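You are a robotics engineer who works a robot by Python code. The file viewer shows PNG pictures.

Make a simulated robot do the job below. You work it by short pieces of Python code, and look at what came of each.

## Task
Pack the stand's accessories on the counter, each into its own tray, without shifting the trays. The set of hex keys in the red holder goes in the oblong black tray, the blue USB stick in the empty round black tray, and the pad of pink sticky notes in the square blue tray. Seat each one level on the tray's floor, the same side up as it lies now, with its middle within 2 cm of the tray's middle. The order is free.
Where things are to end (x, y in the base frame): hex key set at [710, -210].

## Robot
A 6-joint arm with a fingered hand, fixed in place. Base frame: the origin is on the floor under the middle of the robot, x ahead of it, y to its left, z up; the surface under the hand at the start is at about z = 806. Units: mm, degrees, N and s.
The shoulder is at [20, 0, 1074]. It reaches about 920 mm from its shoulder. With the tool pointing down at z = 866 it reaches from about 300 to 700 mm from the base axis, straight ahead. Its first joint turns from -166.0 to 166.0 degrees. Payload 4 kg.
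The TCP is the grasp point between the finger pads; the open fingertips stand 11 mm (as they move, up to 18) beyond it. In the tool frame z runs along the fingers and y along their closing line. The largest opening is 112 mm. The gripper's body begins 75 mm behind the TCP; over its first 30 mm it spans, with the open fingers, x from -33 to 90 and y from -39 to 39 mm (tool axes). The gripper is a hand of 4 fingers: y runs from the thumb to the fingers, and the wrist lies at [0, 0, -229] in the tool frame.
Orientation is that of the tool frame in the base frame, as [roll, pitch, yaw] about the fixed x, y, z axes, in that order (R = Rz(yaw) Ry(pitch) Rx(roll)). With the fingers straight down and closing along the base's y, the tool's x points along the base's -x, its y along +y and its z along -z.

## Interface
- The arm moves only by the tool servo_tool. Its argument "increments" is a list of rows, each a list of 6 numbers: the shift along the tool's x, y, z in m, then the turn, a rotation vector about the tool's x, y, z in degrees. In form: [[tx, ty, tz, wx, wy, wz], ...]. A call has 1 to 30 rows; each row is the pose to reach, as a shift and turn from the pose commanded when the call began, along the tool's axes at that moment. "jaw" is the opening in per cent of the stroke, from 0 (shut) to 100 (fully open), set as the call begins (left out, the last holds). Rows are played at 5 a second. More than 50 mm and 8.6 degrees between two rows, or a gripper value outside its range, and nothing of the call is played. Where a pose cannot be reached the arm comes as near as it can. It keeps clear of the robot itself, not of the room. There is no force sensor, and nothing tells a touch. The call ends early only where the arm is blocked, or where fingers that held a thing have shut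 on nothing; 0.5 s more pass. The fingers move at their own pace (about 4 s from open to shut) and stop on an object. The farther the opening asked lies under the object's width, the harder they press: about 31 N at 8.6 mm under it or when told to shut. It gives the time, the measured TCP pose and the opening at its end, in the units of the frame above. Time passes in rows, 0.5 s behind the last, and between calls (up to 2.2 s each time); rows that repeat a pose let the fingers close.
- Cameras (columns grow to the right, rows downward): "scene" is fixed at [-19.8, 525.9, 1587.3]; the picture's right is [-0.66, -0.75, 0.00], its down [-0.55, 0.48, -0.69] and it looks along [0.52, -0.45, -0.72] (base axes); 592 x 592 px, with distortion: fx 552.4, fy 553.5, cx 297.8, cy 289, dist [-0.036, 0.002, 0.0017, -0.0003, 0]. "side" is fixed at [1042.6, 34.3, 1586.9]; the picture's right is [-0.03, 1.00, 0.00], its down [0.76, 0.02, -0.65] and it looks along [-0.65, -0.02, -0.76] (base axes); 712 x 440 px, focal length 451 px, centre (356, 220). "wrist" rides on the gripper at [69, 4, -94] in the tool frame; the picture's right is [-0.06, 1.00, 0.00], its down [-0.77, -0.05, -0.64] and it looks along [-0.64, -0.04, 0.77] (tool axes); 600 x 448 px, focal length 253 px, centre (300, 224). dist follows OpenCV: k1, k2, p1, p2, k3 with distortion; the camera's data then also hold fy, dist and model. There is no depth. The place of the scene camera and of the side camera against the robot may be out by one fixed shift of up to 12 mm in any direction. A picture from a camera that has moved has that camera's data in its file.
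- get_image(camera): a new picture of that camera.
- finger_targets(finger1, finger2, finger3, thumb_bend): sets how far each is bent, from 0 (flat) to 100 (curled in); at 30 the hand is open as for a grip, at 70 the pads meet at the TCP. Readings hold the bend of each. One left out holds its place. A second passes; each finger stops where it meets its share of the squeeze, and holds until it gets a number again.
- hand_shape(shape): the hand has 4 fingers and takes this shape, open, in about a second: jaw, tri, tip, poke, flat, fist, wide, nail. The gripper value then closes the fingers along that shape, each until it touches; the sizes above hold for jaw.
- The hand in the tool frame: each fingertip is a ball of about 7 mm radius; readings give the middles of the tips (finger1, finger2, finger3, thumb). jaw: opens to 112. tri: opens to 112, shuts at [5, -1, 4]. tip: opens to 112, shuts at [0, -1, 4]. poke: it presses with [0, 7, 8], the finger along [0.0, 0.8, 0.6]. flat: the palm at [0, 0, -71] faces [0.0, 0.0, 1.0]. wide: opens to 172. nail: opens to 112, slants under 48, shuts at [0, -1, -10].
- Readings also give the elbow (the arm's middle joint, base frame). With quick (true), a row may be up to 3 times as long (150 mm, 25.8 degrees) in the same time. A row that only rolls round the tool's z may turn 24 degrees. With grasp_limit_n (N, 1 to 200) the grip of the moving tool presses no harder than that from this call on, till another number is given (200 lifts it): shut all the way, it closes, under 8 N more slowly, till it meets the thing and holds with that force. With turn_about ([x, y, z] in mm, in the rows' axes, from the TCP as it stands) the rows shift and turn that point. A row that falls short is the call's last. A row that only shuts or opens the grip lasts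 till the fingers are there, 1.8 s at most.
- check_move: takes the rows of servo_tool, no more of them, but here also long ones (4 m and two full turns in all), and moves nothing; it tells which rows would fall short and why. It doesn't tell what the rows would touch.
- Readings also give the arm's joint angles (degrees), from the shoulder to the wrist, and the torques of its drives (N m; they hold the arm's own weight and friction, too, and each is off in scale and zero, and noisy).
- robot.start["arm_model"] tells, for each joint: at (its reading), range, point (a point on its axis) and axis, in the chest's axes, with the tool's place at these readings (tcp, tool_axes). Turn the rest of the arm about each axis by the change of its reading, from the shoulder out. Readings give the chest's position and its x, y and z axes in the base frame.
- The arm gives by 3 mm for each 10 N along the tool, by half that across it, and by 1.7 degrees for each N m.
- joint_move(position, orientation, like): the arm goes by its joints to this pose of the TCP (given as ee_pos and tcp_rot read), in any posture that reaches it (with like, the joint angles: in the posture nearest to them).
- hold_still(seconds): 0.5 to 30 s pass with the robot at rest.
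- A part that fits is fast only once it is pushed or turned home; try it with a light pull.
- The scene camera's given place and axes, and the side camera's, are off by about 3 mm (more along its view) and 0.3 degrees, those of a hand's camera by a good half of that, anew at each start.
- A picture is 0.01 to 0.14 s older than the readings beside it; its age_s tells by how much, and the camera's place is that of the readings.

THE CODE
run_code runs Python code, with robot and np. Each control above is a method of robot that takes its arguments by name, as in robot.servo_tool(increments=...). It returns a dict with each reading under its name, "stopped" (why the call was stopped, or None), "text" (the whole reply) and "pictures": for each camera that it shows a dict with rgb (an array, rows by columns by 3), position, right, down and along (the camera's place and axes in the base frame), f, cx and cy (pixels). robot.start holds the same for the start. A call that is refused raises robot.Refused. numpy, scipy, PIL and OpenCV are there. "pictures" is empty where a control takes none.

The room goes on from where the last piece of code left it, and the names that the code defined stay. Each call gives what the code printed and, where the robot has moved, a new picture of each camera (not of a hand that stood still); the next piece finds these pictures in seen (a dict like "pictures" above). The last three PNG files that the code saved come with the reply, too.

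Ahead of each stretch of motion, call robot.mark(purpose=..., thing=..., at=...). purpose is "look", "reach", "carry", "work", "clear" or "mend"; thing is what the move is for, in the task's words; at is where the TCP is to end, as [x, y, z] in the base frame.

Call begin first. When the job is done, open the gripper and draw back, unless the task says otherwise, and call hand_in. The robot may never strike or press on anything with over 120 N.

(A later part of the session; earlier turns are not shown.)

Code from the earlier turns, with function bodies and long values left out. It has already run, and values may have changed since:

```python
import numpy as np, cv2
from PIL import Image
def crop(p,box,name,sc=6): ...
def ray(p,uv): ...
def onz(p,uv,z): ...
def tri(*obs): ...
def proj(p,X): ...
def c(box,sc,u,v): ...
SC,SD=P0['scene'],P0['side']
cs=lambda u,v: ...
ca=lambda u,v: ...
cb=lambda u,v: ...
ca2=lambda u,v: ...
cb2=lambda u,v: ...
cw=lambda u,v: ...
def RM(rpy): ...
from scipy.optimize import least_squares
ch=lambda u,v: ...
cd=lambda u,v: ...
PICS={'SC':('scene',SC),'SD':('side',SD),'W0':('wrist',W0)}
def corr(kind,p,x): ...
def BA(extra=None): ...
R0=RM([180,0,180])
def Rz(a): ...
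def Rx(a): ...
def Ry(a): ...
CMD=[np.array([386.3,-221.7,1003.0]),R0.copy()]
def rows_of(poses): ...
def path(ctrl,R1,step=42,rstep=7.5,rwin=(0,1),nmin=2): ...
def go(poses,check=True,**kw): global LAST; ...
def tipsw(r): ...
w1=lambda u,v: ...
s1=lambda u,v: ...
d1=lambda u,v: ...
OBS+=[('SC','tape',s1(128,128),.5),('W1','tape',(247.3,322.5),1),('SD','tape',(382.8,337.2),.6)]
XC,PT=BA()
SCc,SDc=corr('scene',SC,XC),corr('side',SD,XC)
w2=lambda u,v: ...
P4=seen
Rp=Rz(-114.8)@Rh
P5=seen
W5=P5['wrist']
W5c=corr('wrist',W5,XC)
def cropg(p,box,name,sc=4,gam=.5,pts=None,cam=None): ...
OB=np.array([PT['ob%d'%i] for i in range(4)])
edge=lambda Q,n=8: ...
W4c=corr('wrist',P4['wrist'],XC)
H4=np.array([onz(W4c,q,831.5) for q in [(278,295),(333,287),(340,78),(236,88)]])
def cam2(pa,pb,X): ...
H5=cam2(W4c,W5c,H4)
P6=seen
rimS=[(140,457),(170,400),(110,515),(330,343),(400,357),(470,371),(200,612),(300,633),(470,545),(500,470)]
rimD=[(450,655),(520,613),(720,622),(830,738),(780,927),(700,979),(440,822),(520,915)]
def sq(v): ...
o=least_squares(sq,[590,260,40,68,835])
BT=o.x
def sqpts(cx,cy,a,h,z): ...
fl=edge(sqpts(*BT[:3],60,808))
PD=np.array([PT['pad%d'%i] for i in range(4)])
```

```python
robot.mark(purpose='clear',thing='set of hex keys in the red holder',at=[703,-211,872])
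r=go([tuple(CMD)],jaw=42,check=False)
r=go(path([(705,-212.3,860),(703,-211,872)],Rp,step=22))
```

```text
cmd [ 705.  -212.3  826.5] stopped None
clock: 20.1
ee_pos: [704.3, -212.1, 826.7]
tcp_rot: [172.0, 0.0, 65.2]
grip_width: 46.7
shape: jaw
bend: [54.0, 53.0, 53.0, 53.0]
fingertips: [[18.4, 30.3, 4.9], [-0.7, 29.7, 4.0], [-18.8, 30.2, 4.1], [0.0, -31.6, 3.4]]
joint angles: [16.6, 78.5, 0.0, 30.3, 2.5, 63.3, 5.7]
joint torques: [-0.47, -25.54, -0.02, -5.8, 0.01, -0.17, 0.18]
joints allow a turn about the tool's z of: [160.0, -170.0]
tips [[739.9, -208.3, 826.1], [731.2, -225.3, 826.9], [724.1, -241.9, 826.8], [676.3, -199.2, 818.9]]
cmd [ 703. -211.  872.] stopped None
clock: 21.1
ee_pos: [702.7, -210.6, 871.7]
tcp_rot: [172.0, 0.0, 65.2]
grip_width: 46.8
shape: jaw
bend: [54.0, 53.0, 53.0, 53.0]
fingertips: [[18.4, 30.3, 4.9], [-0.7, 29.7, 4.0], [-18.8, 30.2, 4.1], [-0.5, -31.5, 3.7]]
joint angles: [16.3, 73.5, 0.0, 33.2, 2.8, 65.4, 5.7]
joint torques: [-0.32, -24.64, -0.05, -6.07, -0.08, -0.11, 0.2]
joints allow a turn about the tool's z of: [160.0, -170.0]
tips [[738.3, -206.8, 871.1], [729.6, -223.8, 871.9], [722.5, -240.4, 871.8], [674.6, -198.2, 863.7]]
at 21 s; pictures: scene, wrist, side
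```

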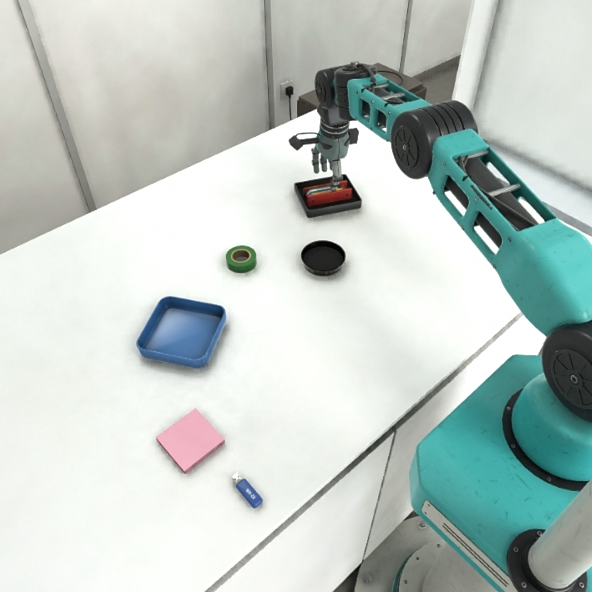

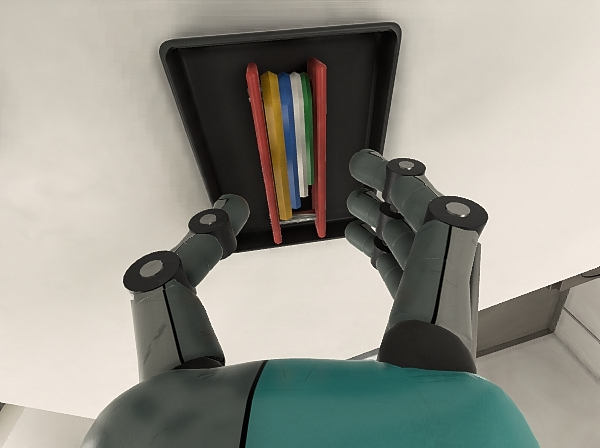

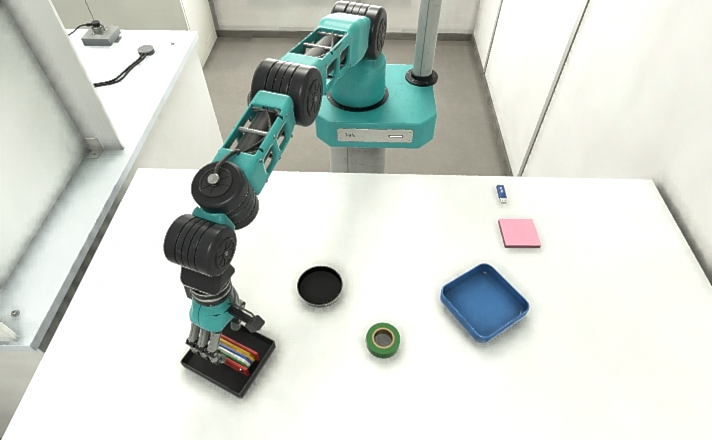

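```python
P7=seen
W7c=corr('wrist',P7['wrist'],XC)
H=np.array([onz(W7c,q,834.5) for q in [(279,243),(322,237),(321,65),(251,72)]]);print(H,H.mean(0))
Rd=Rz(-88.2)@R0
robot.mark(purpose='reach',thing='pad of pink sticky notes',at=[403,369,817])
ps=path([(650,-120,915),(403.8,369,920),(403.8,369,848)],Rd,step=46,rwin=(0.03,.95))
print(len(ps))
r=go(ps,jaw=84)
```

```text
[[ 668.27 -252.64  834.5 ]
 [ 696.34 -265.62  834.5 ]
 [ 740.49 -170.05  834.5 ]
 [ 711.94 -157.06  834.5 ]] [ 704.26 -211.34  834.5 ]
21
cmd [403.8 369.  848. ] stopped None
clock: 25.6
ee_pos: [405.1, 371.5, 848.1]
tcp_rot: [-180.0, 0.2, 91.8]
grip_width: 92.5
shape: jaw
bend: [37.0, 37.0, 37.0, 37.0]
fingertips: [[19.0, 52.9, 4.9], [-0.4, 53.1, 4.5], [-19.0, 52.5, 4.8], [-0.8, -54.6, 2.7]]
joint angles: [-44.0, 50.2, 0.0, 92.5, 0.1, 37.5, 42.1]
joint torques: [0.18, -20.68, 0.12, -4.38, -0.1, -0.11, 0.16]
joints allow a turn about the tool's z of: [130.0, -210.0]
tips [[457.4, 392.1, 843.1], [458.2, 372.8, 843.6], [458.2, 354.1, 843.4], [350.6, 369.0, 845.4]]
at 26 s; pictures: scene, wrist, side
```

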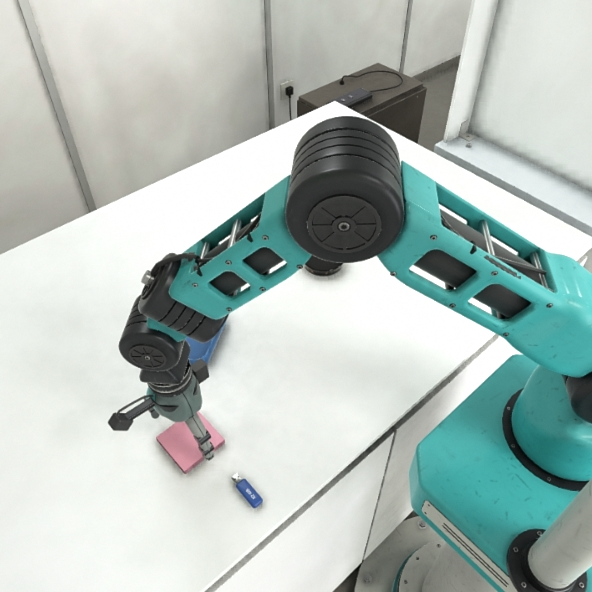

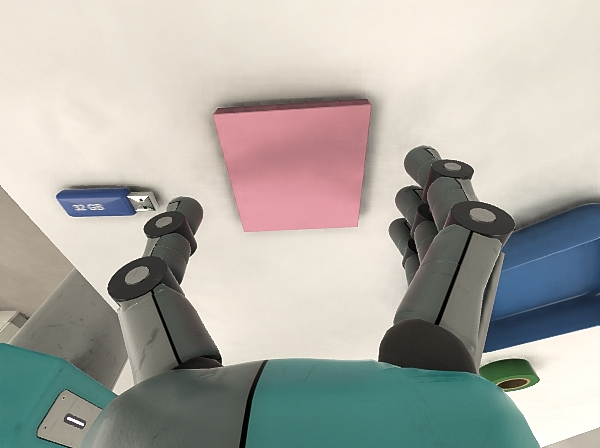

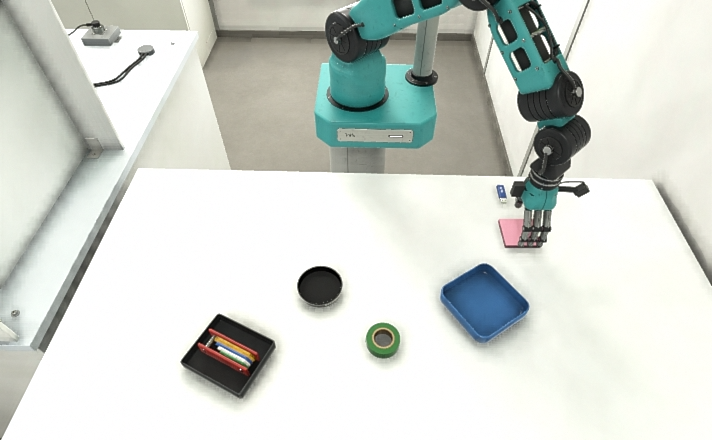

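```python
P8=seen;W8=P8['wrist'];W8c=corr('wrist',W8,XC);print(W8['position'])
cropg(W8,(195,80,395,250),'a.png',6,1,PD,W8c)
cropg(W8,(40,165,180,235),'b.png',8,1,np.array([PT['usb%d'%i] for i in range(3)]),W8c)
```

```text
[407.5 441.  942.5]
at 26 s; pictures: a.png, b.png
```

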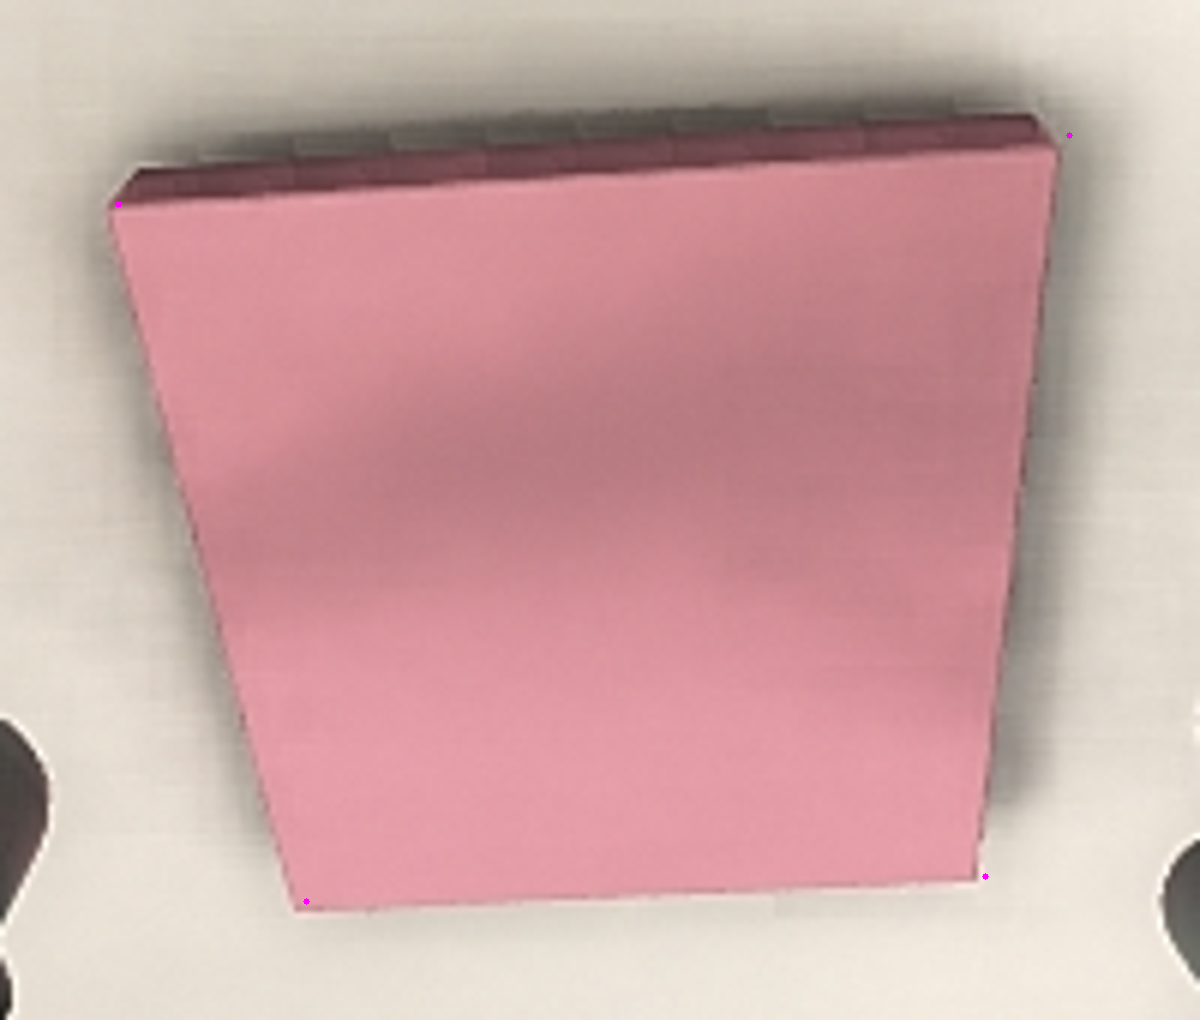

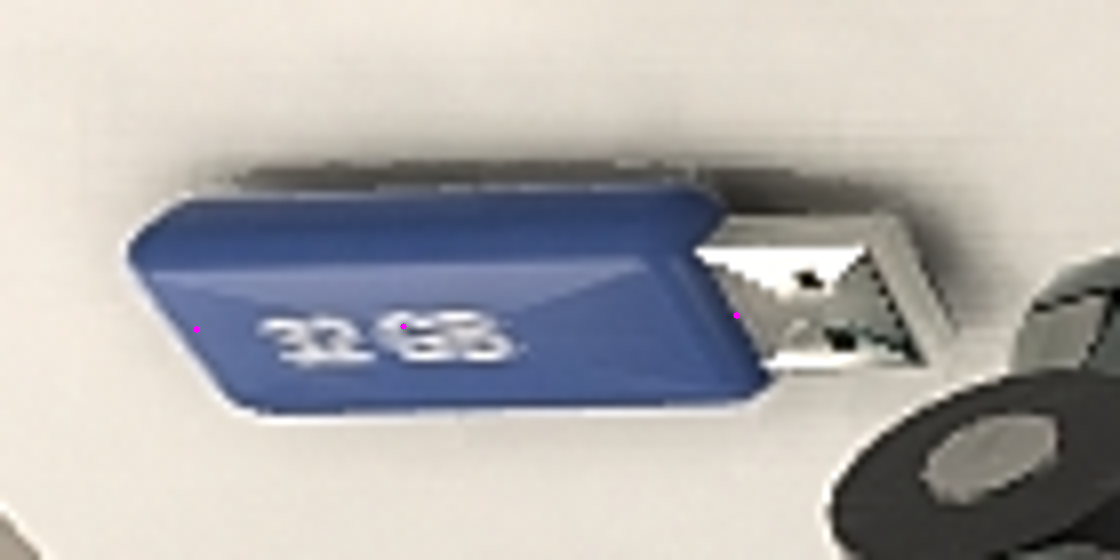

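```python
PICS['W8']=('wrist',W8);w8=lambda u,v:c((195,80),6,u,v);w8b=lambda u,v:c((40,165),8,u,v)
for i,q in enumerate([(977,880),(1058,149),(108,210),(297,911)]):OBS.append(('W8','pad%d'%i,w8(*q),1.0))
OBS+=[('W8','usb0',w8b(388,338),1.0)]
XC,PT=BA();SCc,SDc=corr('scene',SC,XC),corr('side',SD,XC);W8c=corr('wrist',W8,XC)
PD=np.array([PT['pad%d'%i] for i in range(4)]);print(PD,PD.mean(0),PT['usb0'])
zt=PD[:,2].mean()
Q=np.array([onz(W8c,w8(*q),zt) for q in [(977,880),(1058,149),(108,210),(297,911)]]);print(Q,Q.mean(0))
for i,q in((1,(1033,114)),(2,(137,170))):
    o=least_squares(lambda h:proj(W8c,Q[i]-[0,0,h[0]])-w8(*q),[9]);print(o.x,o.fun)
print([onz(W8c,w8b(*q),812.5) for q in [(128,258),(245,413),(755,400),(668,245)]],[onz(W8c,w8b(*q),811.5) for q in [(866,246),(925,364)]])
```

```text
cost 15.744727651209232 n 72 max 1.64
[ 0.61 -5.1   0.39  0.03  0.18 -0.08 -0.12  0.33  0.28 -0.49  0.03 -0.85 -0.02 -0.09 -0.17 -0.33 -1.37  0.21  0.02  0.02 -0.09]
[[441.33 332.72 815.39]
 [439.27 407.49 814.38]
 [363.76 405.04 814.3 ]
 [366.09 330.22 814.77]] [402.61 368.87 814.71] [272.59 353.1  814.44]
[[441.48 332.24 814.71]
 [439.2  407.46 814.71]
 [363.91 405.25 814.71]
 [365.95 329.99 814.71]] [402.64 368.74 814.71]
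[10.1] [-0.13  0.1 ]
[10.21] [0.47 0.4 ]
[array([254.92, 359.79, 812.5 ]), array([254.56, 344.7 , 812.5 ]), array([296.61, 344.74, 812.5 ]), array([296.78, 359.68, 812.5 ])] [array([311.06, 358.48, 811.5 ]), array([311.06, 347.18, 811.5 ])]
at 26 s; pictures: none, as the robot has not moved
```

```python
def pinkquad(p,z):
    a=np.array(p['rgb']).astype(int);m=((a[...,0]-a[...,1]>35)&(a[...,2]-a[...,1]>-4)&(a[...,0]>150)).astype(np.uint8)
    cn=max(cv2.findContours(m,cv2.RETR_EXTERNAL,cv2.CHAIN_APPROX_NONE)[0],key=cv2.contourArea)[:,0]
    pc=corr('wrist',p,XC);X=np.array([onz(pc,tuple(map(float,q)),z)[:2] for q in cn],np.float32)
    return cv2.minAreaRect(X)
print(pinkquad(W8,814.7))
Rd=Rz(-88.3)@Rx(0.8)@R0
robot.mark(purpose='reach',thing='pad of pink sticky notes',at=[403,368,816.5])
r=go(path([(402.3,366.8,816.6)],Rd,step=11))
q=pinkquad(robot.get_image(camera='wrist')['pictures']['wrist'],814.7);print(q)
if abs(r['ee_pos'][2]-816.6)<1.5 and np.linalg.norm(np.array(q[0])-[402.6,368.7])<4:
    r=go([tuple(CMD)],jaw=0,grasp_limit_n=12,check=False)
```

```text
((402.43231201171875, 368.7471923828125), (75.97315979003906, 75.93992614746094), 1.624668002128601)
cmd [402.3 366.8 816.6] stopped None
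clock: 26.9
ee_pos: [401.9, 366.0, 816.4]
tcp_rot: [179.4, 0.0, 91.8]
grip_width: 92.6
shape: jaw
bend: [37.0, 37.0, 37.0, 37.0]
fingertips: [[19.0, 52.9, 4.9], [-0.4, 53.1, 4.5], [-19.0, 52.5, 4.8], [-0.8, -54.6, 2.7]]
joint angles: [-44.0, 53.0, 0.0, 94.0, 0.6, 32.6, 41.9]
joint torques: [-0.3, -19.02, -0.08, -3.47, -0.19, 0.06, 0.18]
joints allow a turn about the tool's z of: [130.0, -210.0]
tips [[454.2, 386.7, 812.1], [455.0, 367.3, 812.5], [455.0, 348.7, 812.2], [347.4, 363.5, 813.1]]
((402.7256774902344, 371.32867431640625), (75.62944030761719, 75.82038116455078), 1.566329836845398)
cmd [402.3 366.8 816.6] stopped None
clock: 29.0
ee_pos: [401.7, 366.0, 816.5]
tcp_rot: [179.3, 0.1, 91.8]
grip_width: 68.3
shape: jaw
bend: [46.0, 46.0, 46.0, 45.0]
fingertips: [[19.0, 39.7, 4.2], [0.4, 39.7, 4.3], [-18.5, 41.3, 4.2], [-0.8, -46.2, 3.3]]
joint angles: [-44.1, 52.9, 0.0, 94.1, 0.7, 32.4, 42.0]
joint torques: [-0.72, -19.12, -0.09, -2.93, -0.06, 0.04, 0.16]
joints allow a turn about the tool's z of: [130.0, -210.0]
tips [[440.8, 386.2, 812.8], [441.4, 367.6, 812.7], [443.6, 348.8, 812.8], [355.6, 363.7, 812.6]]
at 29 s; pictures: scene, wrist, side
```

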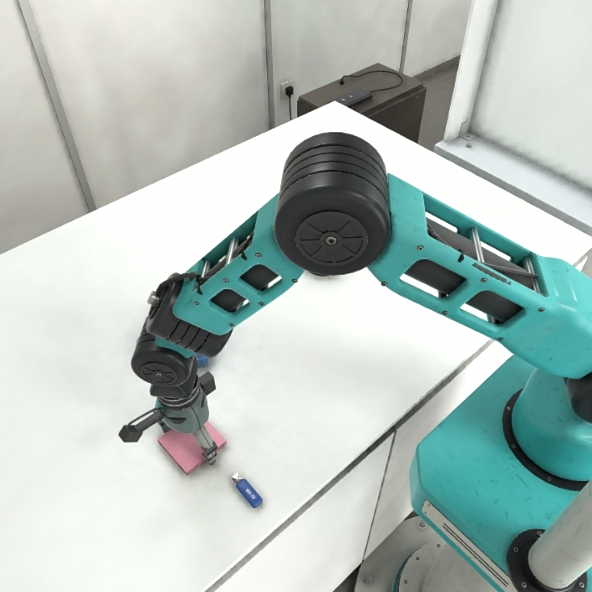

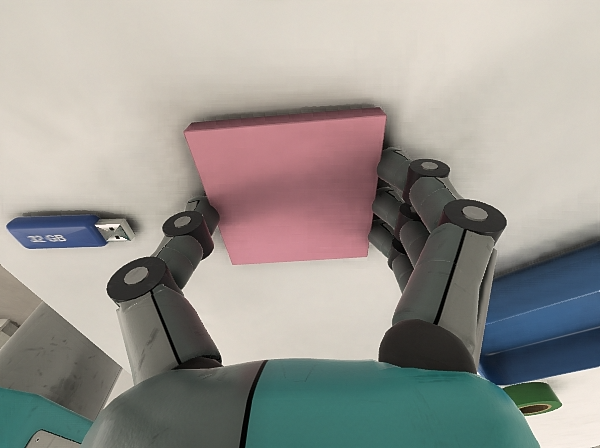

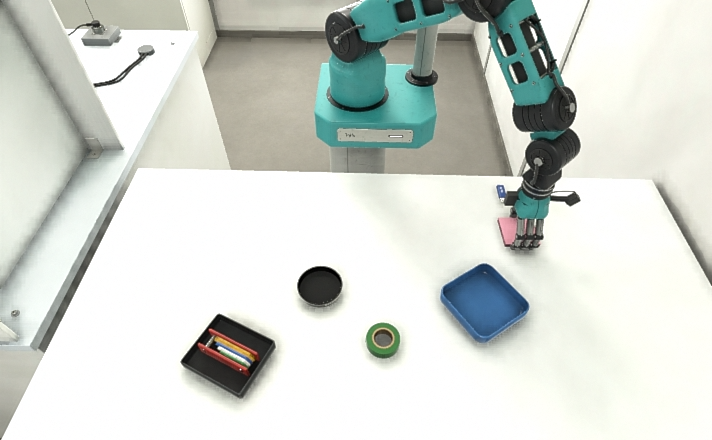

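```python
P9=seen;q9=pinkquad(P9['wrist'],814.7);print(q9)
off=np.r_[np.array(q9[0])-r['ee_pos'][:2],0];pa=(q9[2]+45)%90-45
dA=BT[2]-pa;Rb=Rz(dA)@Rd
tg=np.r_[BT[:2],0]-Rz(dA)@off;print(off,dA,tg)
robot.mark(purpose='carry',thing='pad of pink sticky notes',at=[float(tg[0]),float(tg[1]),820])
x0,y0,_=CMD[0]
ps=path([(x0,y0,885),(x0,y0,885),(tg[0],tg[1],895),(tg[0],tg[1],856)],Rb,step=28,rwin=(.12,.95))
print(np.array([p for p,_ in ps]).round(0).tolist())
r=go(ps)
```

```text
((399.9114990234375, 368.1278991699219), (76.0472412109375, 76.1054458618164), 2.487297296524048)
[-1.79  2.13  0.  ] 32.28266866014344 [588.79 260.11   0.  ]
[[402.0, 367.0, 820.0], [402.0, 367.0, 830.0], [404.0, 366.0, 846.0], [413.0, 361.0, 865.0], [434.0, 349.0, 876.0], [457.0, 335.0, 881.0], [481.0, 322.0, 883.0], [504.0, 308.0, 883.0], [528.0, 295.0, 881.0], [551.0, 282.0, 878.0], [570.0, 271.0, 873.0], [583.0, 263.0, 866.0], [588.0, 260.0, 859.0], [589.0, 260.0, 856.0]]
cmd [588.79 260.11 856.  ] stopped None
clock: 32.3
ee_pos: [588.5, 261.9, 856.4]
tcp_rot: [179.0, -0.2, 124.0]
grip_width: 67.1
shape: jaw
bend: [47.0, 46.0, 46.0, 45.0]
fingertips: [[19.0, 39.7, 4.2], [0.4, 39.7, 4.3], [-18.5, 40.2, 3.1], [-0.8, -46.2, 3.3]]
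joint angles: [-24.5, 60.5, 0.0, 65.8, -0.5, 52.8, -9.1]
joint torques: [-0.35, -23.03, 0.03, -5.36, 0.04, -0.05, 0.19]
joints allow a turn about the tool's z of: [180.0, -160.0]
tips [[610.8, 299.9, 853.0], [621.2, 284.5, 852.8], [632.2, 269.1, 853.9], [550.7, 235.5, 852.3]]
at 32 s; pictures: scene, wrist, side
```

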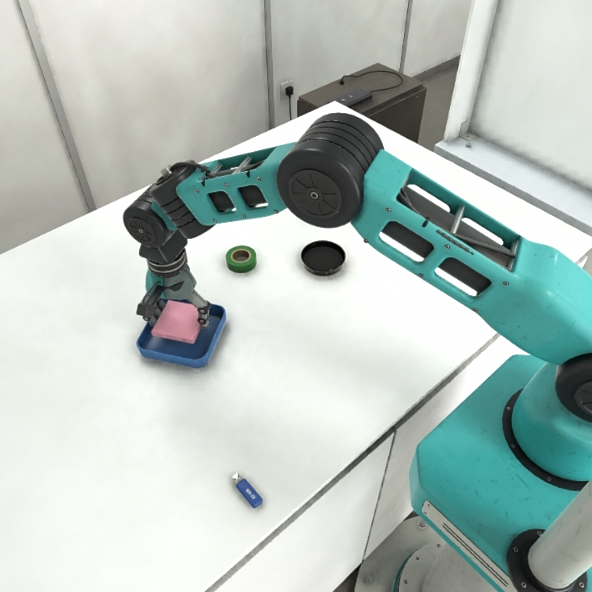

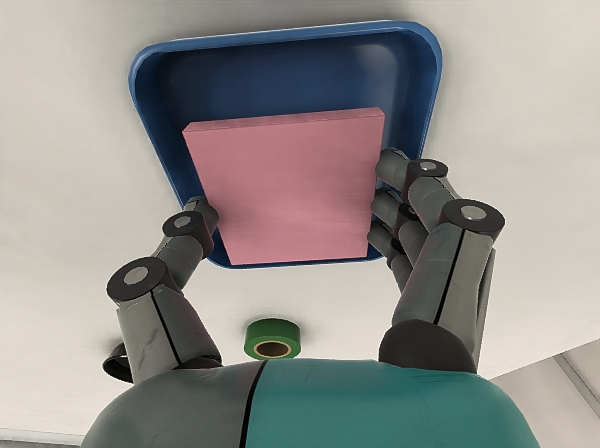

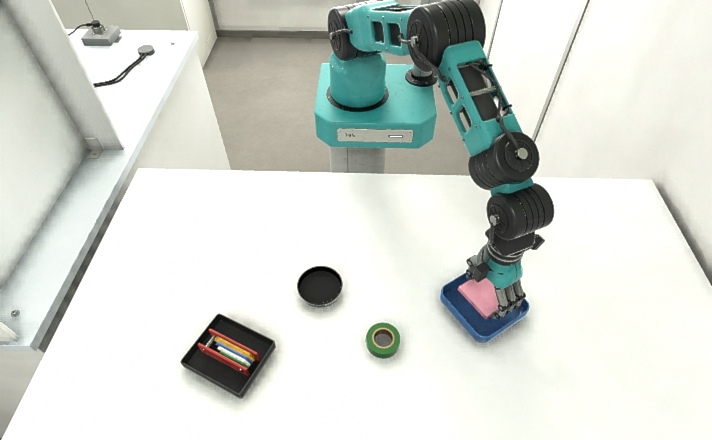

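```python
P10=seen;W10=P10['wrist'];W10c=corr('wrist',W10,XC)
cropg(W10,(110,0,470,290),'a.png',4,.8,edge(sqpts(*BT),12),W10c)
print(pinkquad(W10,854.5))
Rm=RM(r['tcp_rot'])
def toolpt(pc,uv,xt):
    o,d=ray(pc,uv);o=Rm.T@(o-r['ee_pos']);d=Rm.T@d;return o+d*(xt-o[0])/d[0]
print([toolpt(W10c,q,x) for q,x in [((428,165),27),((448,166),27),((183,221),8),((162,226),8),((137,274),9),((107,287),9),((472,212),28),((504,218),28)]])
for q in [(133,100),(160,160),(179,201),(436,90),(424,145),(280,32),(290,266)]:print(Rz(-BT[2])@(onz(W10c,q,832.3)-np.r_[BT[:2],0]))
print('tcp',Rz(-BT[2])@(r['ee_pos']-np.r_[BT[:2],0]))
```

```text
((583.1082763671875, 261.7809753417969), (75.19139099121094, 77.99579620361328), 34.85220718383789)
[array([ 27.  ,  45.36, -13.29]), array([ 27.  ,  51.5 , -14.74]), array([  8.  , -47.82, -14.01]), array([  8.  , -55.44, -16.61]), array([  9.  , -52.46, -41.73]), array([  9.  , -59.56, -46.43]), array([ 28.  ,  45.56, -41.46]), array([ 28.  ,  51.82, -44.4 ])]
[-65.79  46.13 832.3 ]
[-66.03  18.56 832.3 ]
[-65.94  -6.12 832.3 ]
[ 63.07  40.1  832.3 ]
[ 63.78  15.87 832.3 ]
[ -0.47  64.48 832.3 ]
[ -9.65 -66.28 832.3 ]
tcp [  2.48  -0.57 856.4 ]
at 32 s; pictures: a.png
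```

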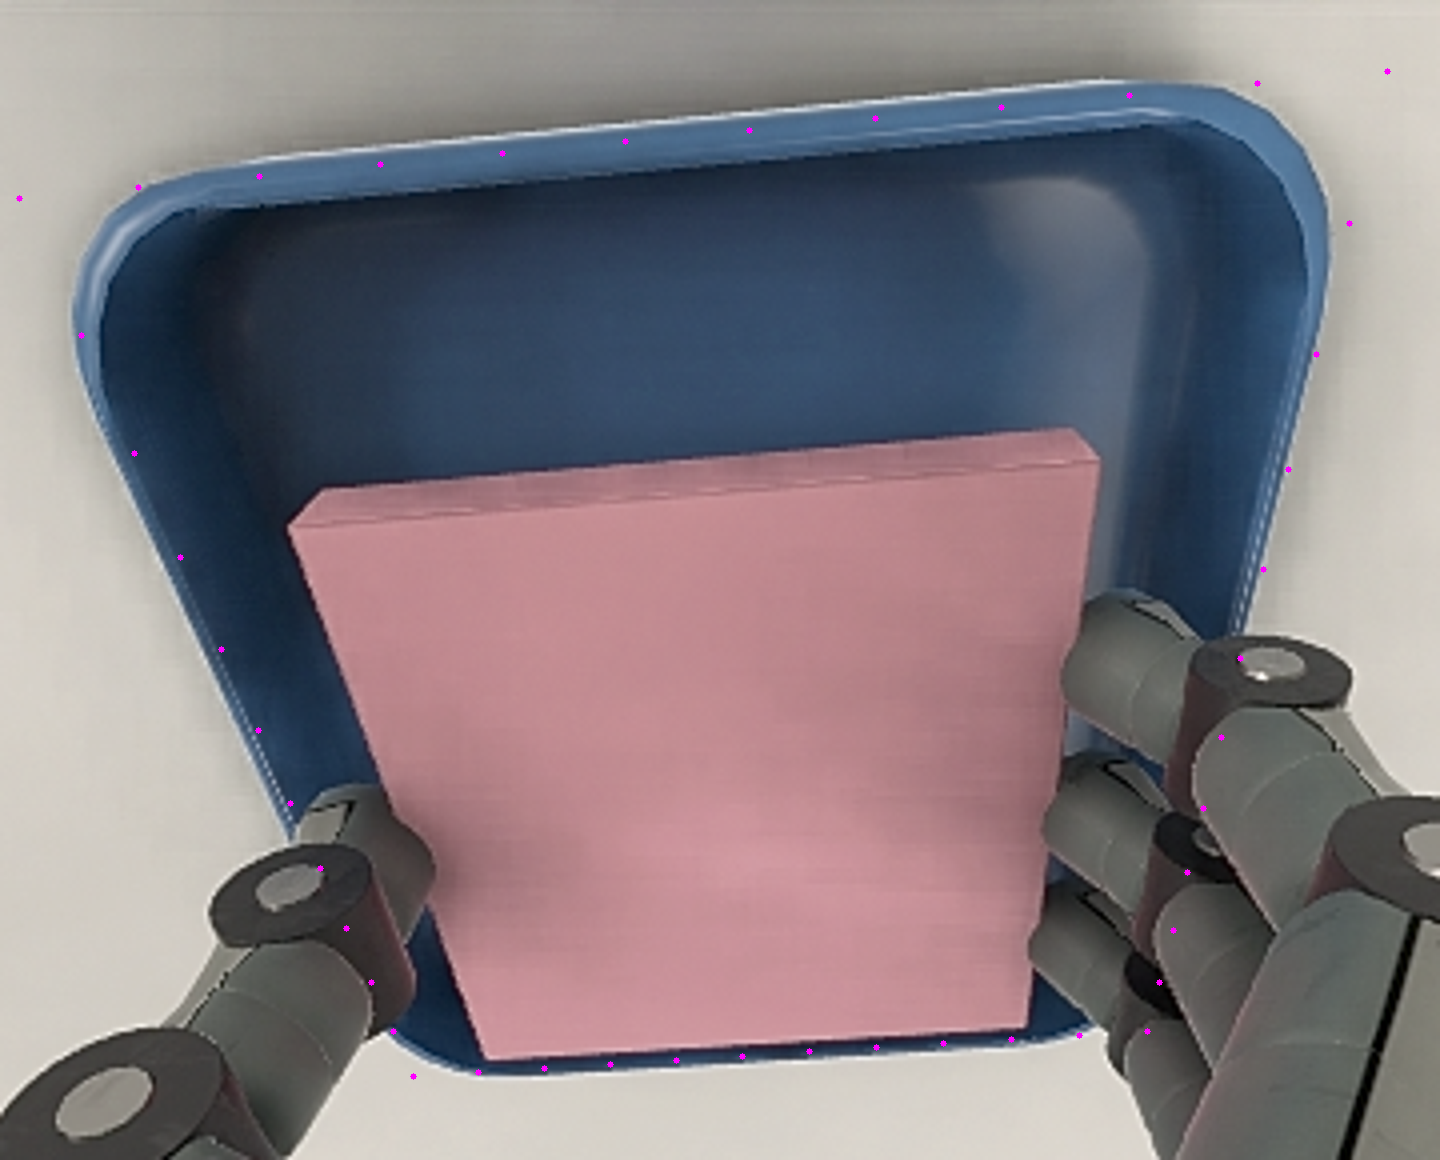

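```python
t2=CMD[0]+Rz(BT[2])@[-2,-2,0];t2[2]=818.8
robot.mark(purpose='carry',thing='pad of pink sticky notes',at=[float(v) for v in t2])
r=go(path([t2+[0,0,20],t2],Rb,step=10))
```

```text
cmd [588.29 257.32 818.8 ] stopped None
clock: 33.8
ee_pos: [587.7, 257.4, 820.9]
tcp_rot: [179.0, -0.1, 124.0]
grip_width: 67.3
shape: jaw
bend: [47.0, 46.0, 46.0, 45.0]
fingertips: [[19.0, 39.7, 4.2], [0.4, 39.7, 4.3], [-18.5, 40.2, 3.1], [-0.8, -46.2, 3.3]]
joint angles: [-24.2, 63.6, 0.0, 66.1, -0.5, 49.4, -9.5]
joint torques: [-0.05, -21.12, -0.05, -4.89, 0.11, -0.05, 0.13]
joints allow a turn about the tool's z of: [180.0, -160.0]
tips [[610.0, 295.4, 817.4], [620.4, 280.0, 817.3], [631.4, 264.6, 818.5], [549.9, 230.9, 816.8]]
at 34 s; pictures: scene, wrist, side
```

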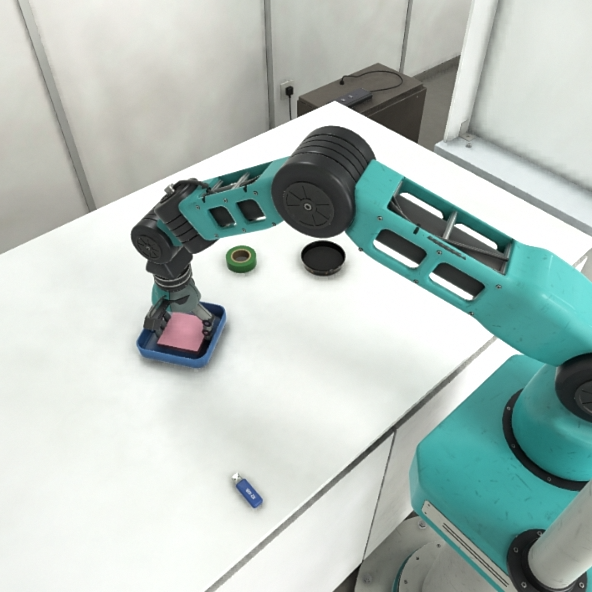

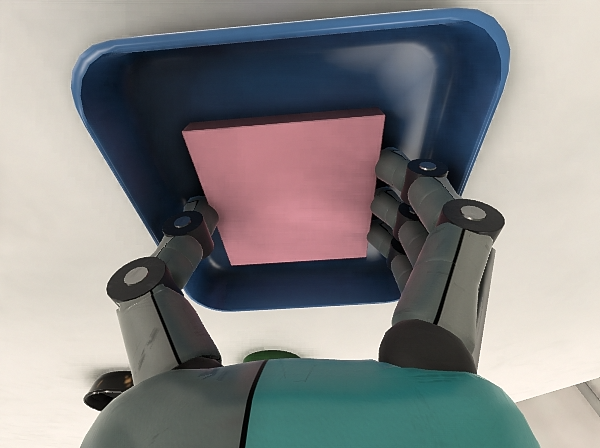

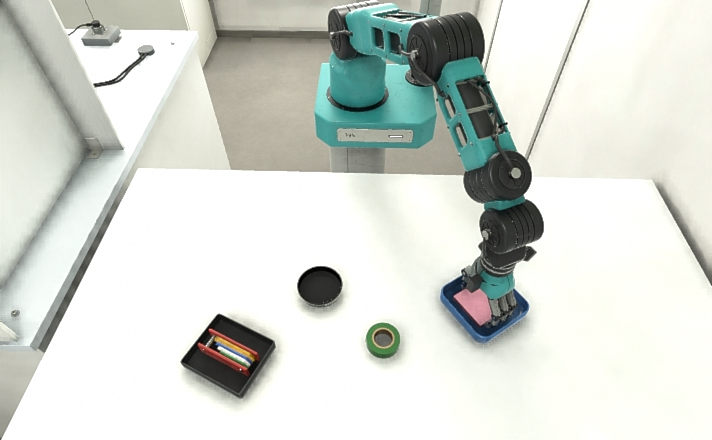

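```python
up=CMD[0]+[0,0,48]
robot.mark(purpose='clear',thing='pad of pink sticky notes',at=[float(v) for v in up])
r=go([tuple(CMD)],jaw=76,check=False)
r=go(path([up],Rb,step=20))
print(pinkquad(robot.get_image(camera='wrist')['pictures']['wrist'],818))
```

```text
cmd [588.29 257.32 818.8 ] stopped None
clock: 35.5
ee_pos: [587.8, 257.2, 820.7]
tcp_rot: [179.2, -0.2, 123.9]
grip_width: 86.7
shape: jaw
bend: [39.0, 39.0, 40.0, 39.0]
fingertips: [[19.5, 48.7, 5.9], [-0.2, 48.6, 5.3], [-18.5, 49.2, 4.1], [-0.5, -53.5, 3.2]]
joint angles: [-24.2, 63.7, 0.0, 66.0, -0.4, 49.6, -9.5]
joint torques: [-0.26, -20.75, 0.03, -4.27, -0.02, 0.02, 0.18]
joints allow a turn about the tool's z of: [180.0, -160.0]
tips [[617.4, 300.6, 815.5], [628.3, 284.2, 816.1], [639.0, 269.3, 817.2], [543.7, 227.0, 816.8]]
cmd [588.29 257.32 866.8 ] stopped None
clock: 36.7
ee_pos: [589.9, 255.7, 867.0]
tcp_rot: [178.9, -0.2, 124.0]
grip_width: 83.3
shape: jaw
bend: [40.0, 40.0, 40.0, 41.0]
fingertips: [[19.5, 48.7, 5.9], [-0.2, 48.6, 5.3], [-18.4, 49.6, 5.2], [-0.1, -51.2, 3.5]]
joint angles: [-24.1, 59.2, 0.0, 66.4, -0.6, 53.4, -9.5]
joint torques: [-0.08, -22.37, 0.03, -5.41, -0.06, 0.04, 0.15]
joints allow a turn about the tool's z of: [180.0, -160.0]
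tips [[619.4, 299.2, 862.1], [630.4, 282.8, 862.6], [641.4, 268.2, 862.7], [547.6, 227.0, 862.5]]
((586.2083129882812, 258.730712890625), (75.88809967041016, 75.96650695800781), 34.69048309326172)
at 37 s; pictures: scene, wrist, side
```

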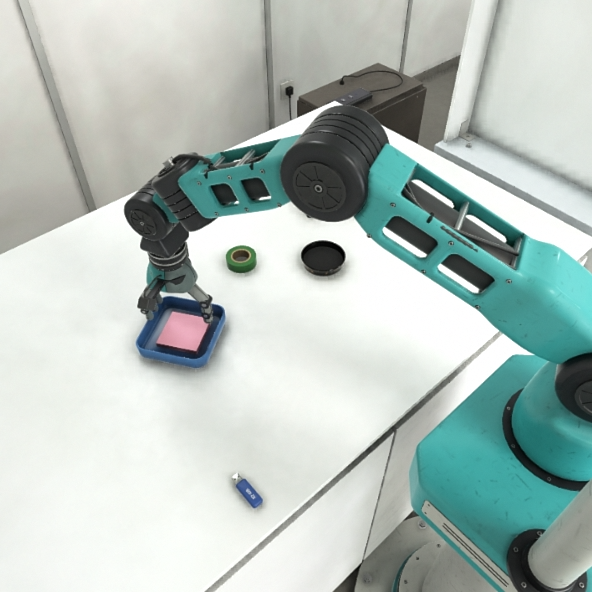

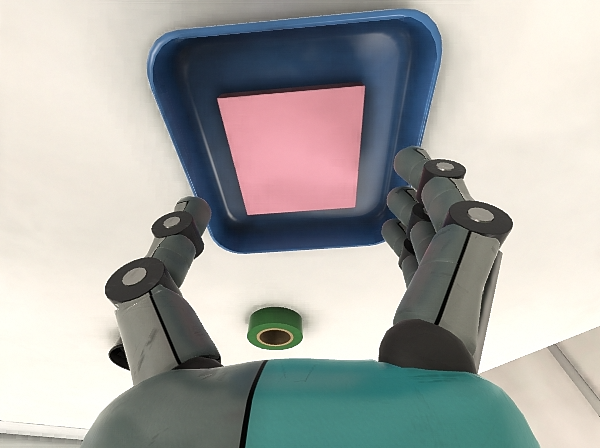

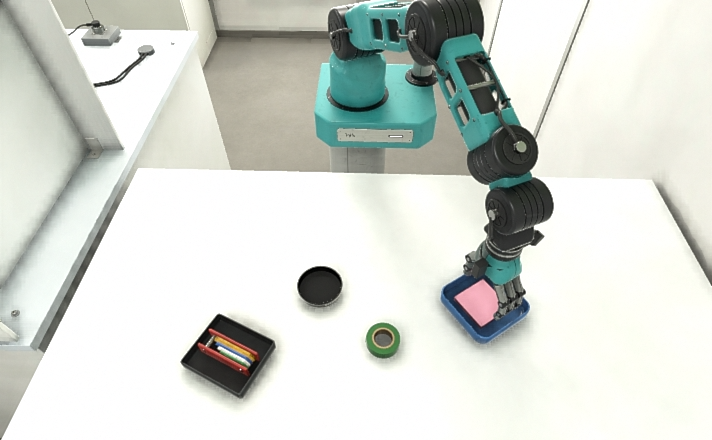

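```python
P11=seen
Ru=Rx(1.0)@R0
robot.mark(purpose='reach',thing='blue USB stick',at=[276,353,816.5])
ps=path([(560,266,900),(276,353,905),(276,353,843)],Ru,step=42,rwin=(0.03,.95))
print(len(ps))
r=go(ps,jaw=33)
```

```text
12
cmd [276. 353. 843.] stopped None
clock: 39.5
ee_pos: [275.6, 353.8, 842.3]
tcp_rot: [178.9, 0.2, -179.8]
grip_width: 36.8
shape: jaw
bend: [57.0, 57.0, 57.0, 57.0]
fingertips: [[19.7, 24.4, 5.1], [0.2, 24.5, 3.8], [-19.0, 24.7, 4.3], [-0.6, -25.4, 2.9]]
joint angles: [-53.8, 41.9, 0.0, 116.6, -0.5, 20.4, -36.2]
joint torques: [-0.18, -17.56, -0.19, -2.74, -0.13, -0.08, 0.19]
joints allow a turn about the tool's z of: [200.0, -130.0]
tips [[255.8, 378.2, 837.6], [275.3, 378.4, 839.0], [294.5, 378.6, 838.5], [276.3, 328.5, 838.9]]
at 40 s; pictures: scene, wrist, side
```

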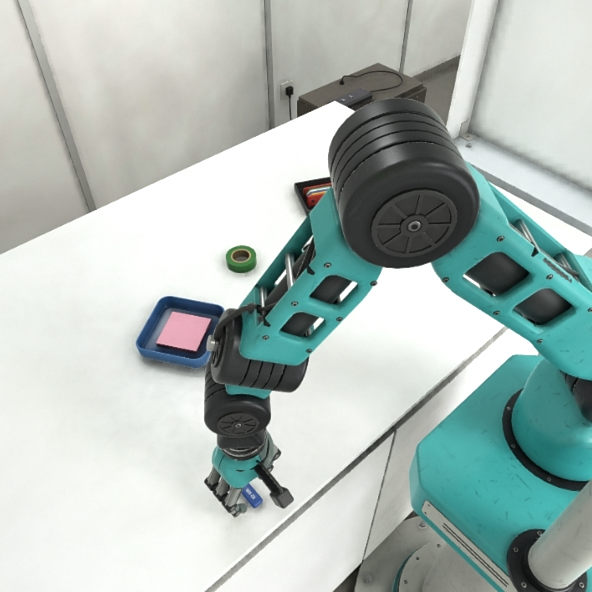

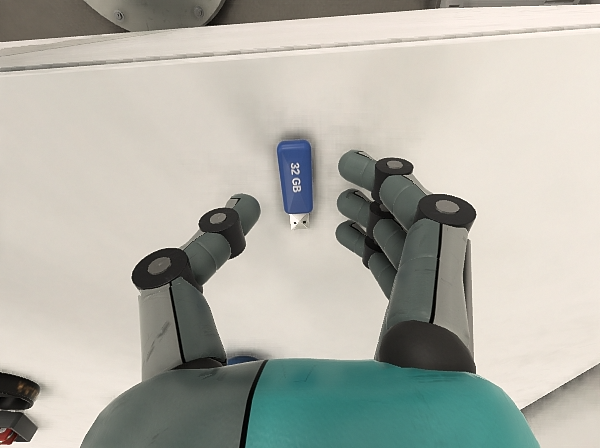

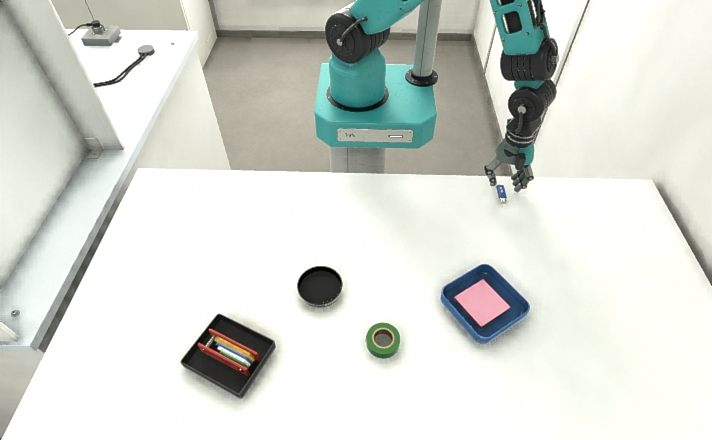

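```python
P12=seen;W12=P12['wrist'];W12c=corr('wrist',W12,XC);print(W12['position'])
def usbquad(p,z,box=(230,90,370,280)):
    a=np.array(p['rgb']).astype(int);m=((a[...,2]-a[...,0]>35)&(a[...,2]-a[...,1]>22)).astype(np.uint8)
    k=np.zeros_like(m);k[box[1]:box[3],box[0]:box[2]]=1
    cn=max(cv2.findContours(m*k,cv2.RETR_EXTERNAL,cv2.CHAIN_APPROX_NONE)[0],key=cv2.contourArea)[:,0]
    pc=corr('wrist',p,XC);X=np.array([onz(pc,tuple(map(float,q)),z)[:2] for q in cn],np.float32)
    return cv2.minAreaRect(X)
print(usbquad(W12,812),tri((W12c,(295.5,177.5)),(W8c,w8b(388,338))))
cropg(W12,(250,120,350,245),'a.png',8,1)
def sil(p,box,f):
    a=np.array(p['rgb']).astype(int)[box[1]:box[3],box[0]:box[2]];m=f(a).astype(np.uint8)
    cn=max(cv2.findContours(m,cv2.RETR_EXTERNAL,cv2.CHAIN_APPROX_NONE)[0],key=cv2.contourArea);M=cv2.moments(cn)
    return np.round([M['m10']/M['m00']+box[0],M['m01']/M['m00']+box[1],M['m00']],2)
def trays(p):return [sil(p,(432,255,540,350),lambda a:a[...,2]-a[...,0]>25),sil(p,(170,305,285,405),lambda a:a.min(-1)<110),sil(p,(290,258,350,315),lambda a:a.min(-1)<110),sil(p,(358,315,408,365),lambda a:a[...,1]-a[...,0]>25)]
print(trays(SD));print(trays(P12['side']))
rs=[(SDc,cb2(*q)) for q in [(762,214),(1037,205),(905,93),(893,331)]]+[(SCc,ca2(*q)) for q in [(167,765),(527,765),(340,641),(352,891)]]
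o=least_squares(lambda v:[np.linalg.norm(onz(p,q,v[2])[:2]-v[:2])-v[3] for p,q in rs],[560,-57,825,45]);RT=o.x;print(RT,o.fun)
```

```text
[206.1 357.  936.5]
((276.7659912109375, 352.35235595703125), (45.460845947265625, 17.203630447387695), 0.1323317140340805) (array([273.2, 352.9, 815. ]), [0.6, 0.6])
[array([ 483.53,  302.14, 4282.  ]), array([ 228.91,  354.81, 4438.5 ]), array([ 319.36,  285.56, 1335.5 ]), array([382.65, 339.04, 853.  ])]
[array([ 483.86,  302.75, 4274.5 ]), array([ 228.88,  355.01, 4415.  ]), array([ 319.39,  285.64, 1328.5 ]), array([382.7 , 339.12, 857.5 ])]
[559.89 -59.2  824.13  45.84] [-0.33 -0.39  0.4   0.38 -0.29 -0.36  0.28  0.32]
at 40 s; pictures: a.png
```

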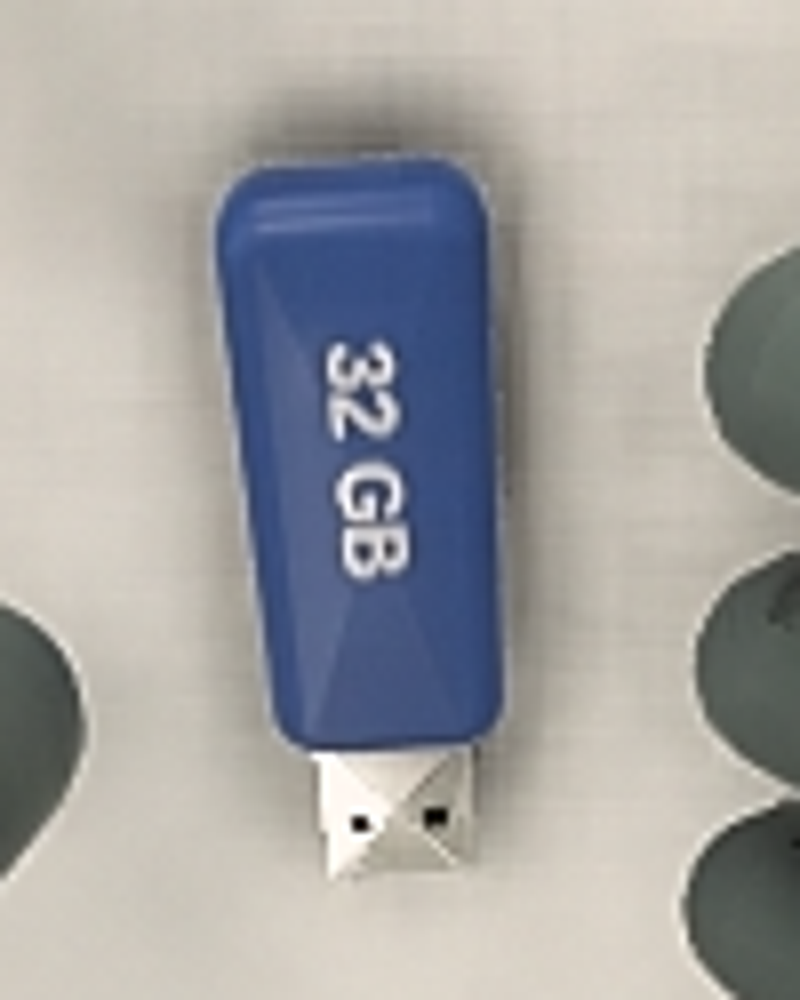

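```python
robot.mark(purpose='reach',thing='blue USB stick',at=[276.5,352.6,816.5])
r=go(path([(276.5,352.6,816.6)],Ru,step=11))
q=usbquad(robot.get_image(camera='wrist')['pictures']['wrist'],812);print(q)
if abs(r['ee_pos'][2]-816.6)<1.8 and np.linalg.norm(np.array(q[0])-r['ee_pos'][:2])<3.5:
    r=go([tuple(CMD)],jaw=0,grasp_limit_n=9,check=False)
```

```text
cmd [276.5 352.6 816.6] stopped None
clock: 40.8
ee_pos: [275.1, 353.5, 817.8]
tcp_rot: [179.0, 0.2, -179.9]
grip_width: 36.8
shape: jaw
bend: [57.0, 57.0, 57.0, 57.0]
fingertips: [[19.0, 25.7, 4.3], [0.2, 24.5, 3.8], [-19.0, 24.7, 4.3], [-0.6, -25.4, 2.9]]
joint angles: [-53.8, 45.3, 0.0, 116.5, -0.4, 17.3, -36.2]
joint torques: [-0.2, -13.99, 0.05, -2.13, -0.02, -0.18, 0.18]
joints allow a turn about the tool's z of: [200.0, -130.0]
tips [[256.1, 379.2, 813.9], [274.9, 378.1, 814.4], [294.1, 378.3, 814.0], [275.8, 328.2, 814.5]]
((276.4207458496094, 351.8752746582031), (17.094806671142578, 46.086753845214844), 89.80370330810547)
cmd [276.5 352.6 816.6] stopped None
clock: 43.0
ee_pos: [276.0, 352.7, 817.6]
tcp_rot: [179.5, -0.2, -179.9]
grip_width: 13.9
shape: jaw
bend: [70.0, 70.0, 70.0, 60.0]
fingertips: [[18.5, 6.9, 4.9], [-0.3, 7.1, 5.4], [-18.4, 6.1, 4.1], [-0.7, -21.0, 3.5]]
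joint angles: [-53.8, 45.3, 0.0, 116.2, -0.4, 18.1, -36.2]
joint torques: [-0.88, -14.73, -0.12, -2.72, -0.78, -0.84, 0.17]
joints allow a turn about the tool's z of: [200.0, -130.0]
tips [[257.5, 359.6, 812.8], [276.3, 359.8, 812.3], [294.4, 358.9, 813.5], [276.7, 331.7, 813.9]]
at 43 s; pictures: scene, wrist, side
```

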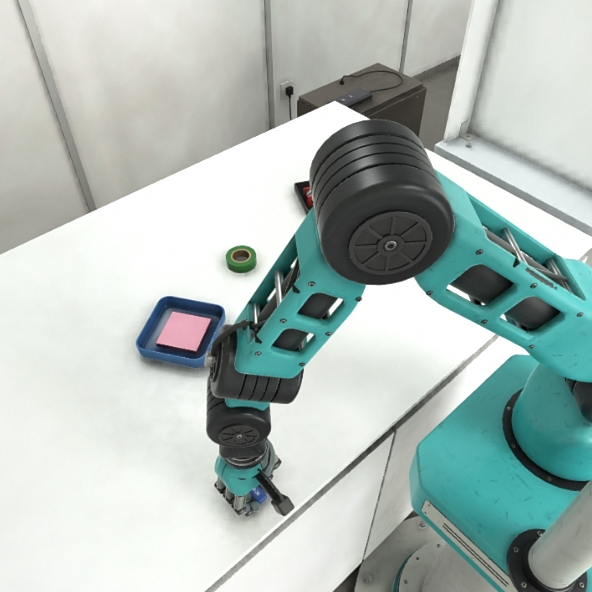

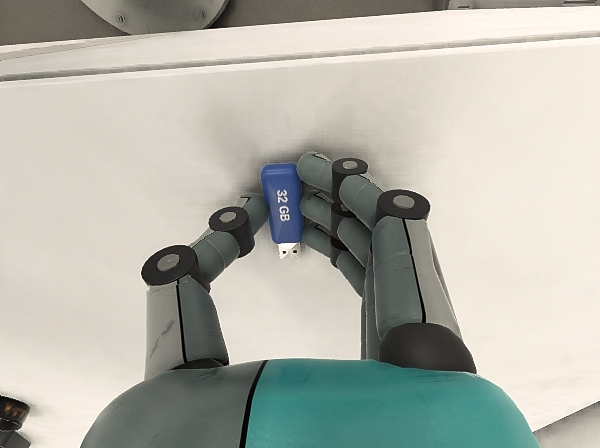

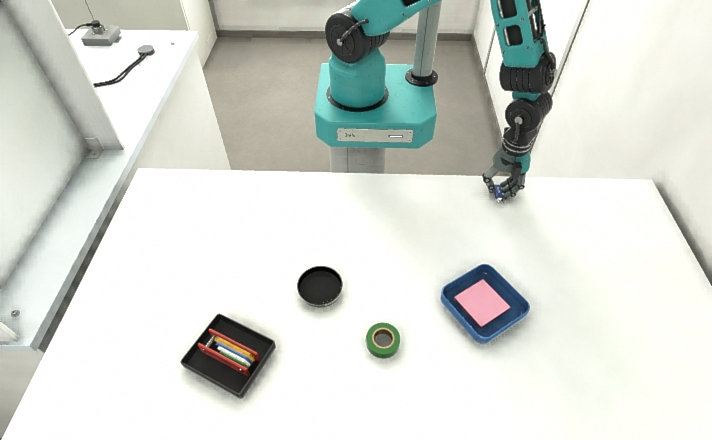

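```python
P13=seen;print(usbquad(P13['wrist'],812))
cropg(P13['wrist'],(215,130,375,280),'a.png',6,.8)
robot.mark(purpose='carry',thing='blue USB stick',at=[555,-59,821])
p=CMD[0].copy()
r=go([(p+[0,0,d],Ru) for d in (1.5,3.5,8,16,26)])
cropg(robot.get_image(camera='wrist')['pictures']['wrist'],(215,130,375,280),'b.png',6,.8)
```

```text
((278.37310791015625, 344.07208251953125), (46.674163818359375, 17.26004981994629), 0.3967048227787018)
cmd [276.5 352.6 842.6] stopped None
clock: 44.4
ee_pos: [275.0, 351.6, 841.2]
tcp_rot: [179.0, 0.0, -180.0]
grip_width: 13.4
shape: jaw
bend: [70.0, 70.0, 70.0, 61.0]
fingertips: [[18.5, 6.9, 4.9], [-0.3, 7.1, 5.4], [-18.4, 6.1, 4.1], [-0.7, -21.0, 3.5]]
joint angles: [-53.5, 42.0, 0.0, 116.6, -0.8, 20.6, -36.3]
joint torques: [-0.38, -16.86, 0.09, -3.07, -0.07, 0.08, 0.19]
joints allow a turn about the tool's z of: [200.0, -130.0]
tips [[256.5, 358.6, 836.4], [275.3, 358.8, 835.9], [293.4, 357.8, 837.2], [275.7, 330.7, 837.3]]
at 44 s; pictures: scene, wrist, side, a.png, b.png
```

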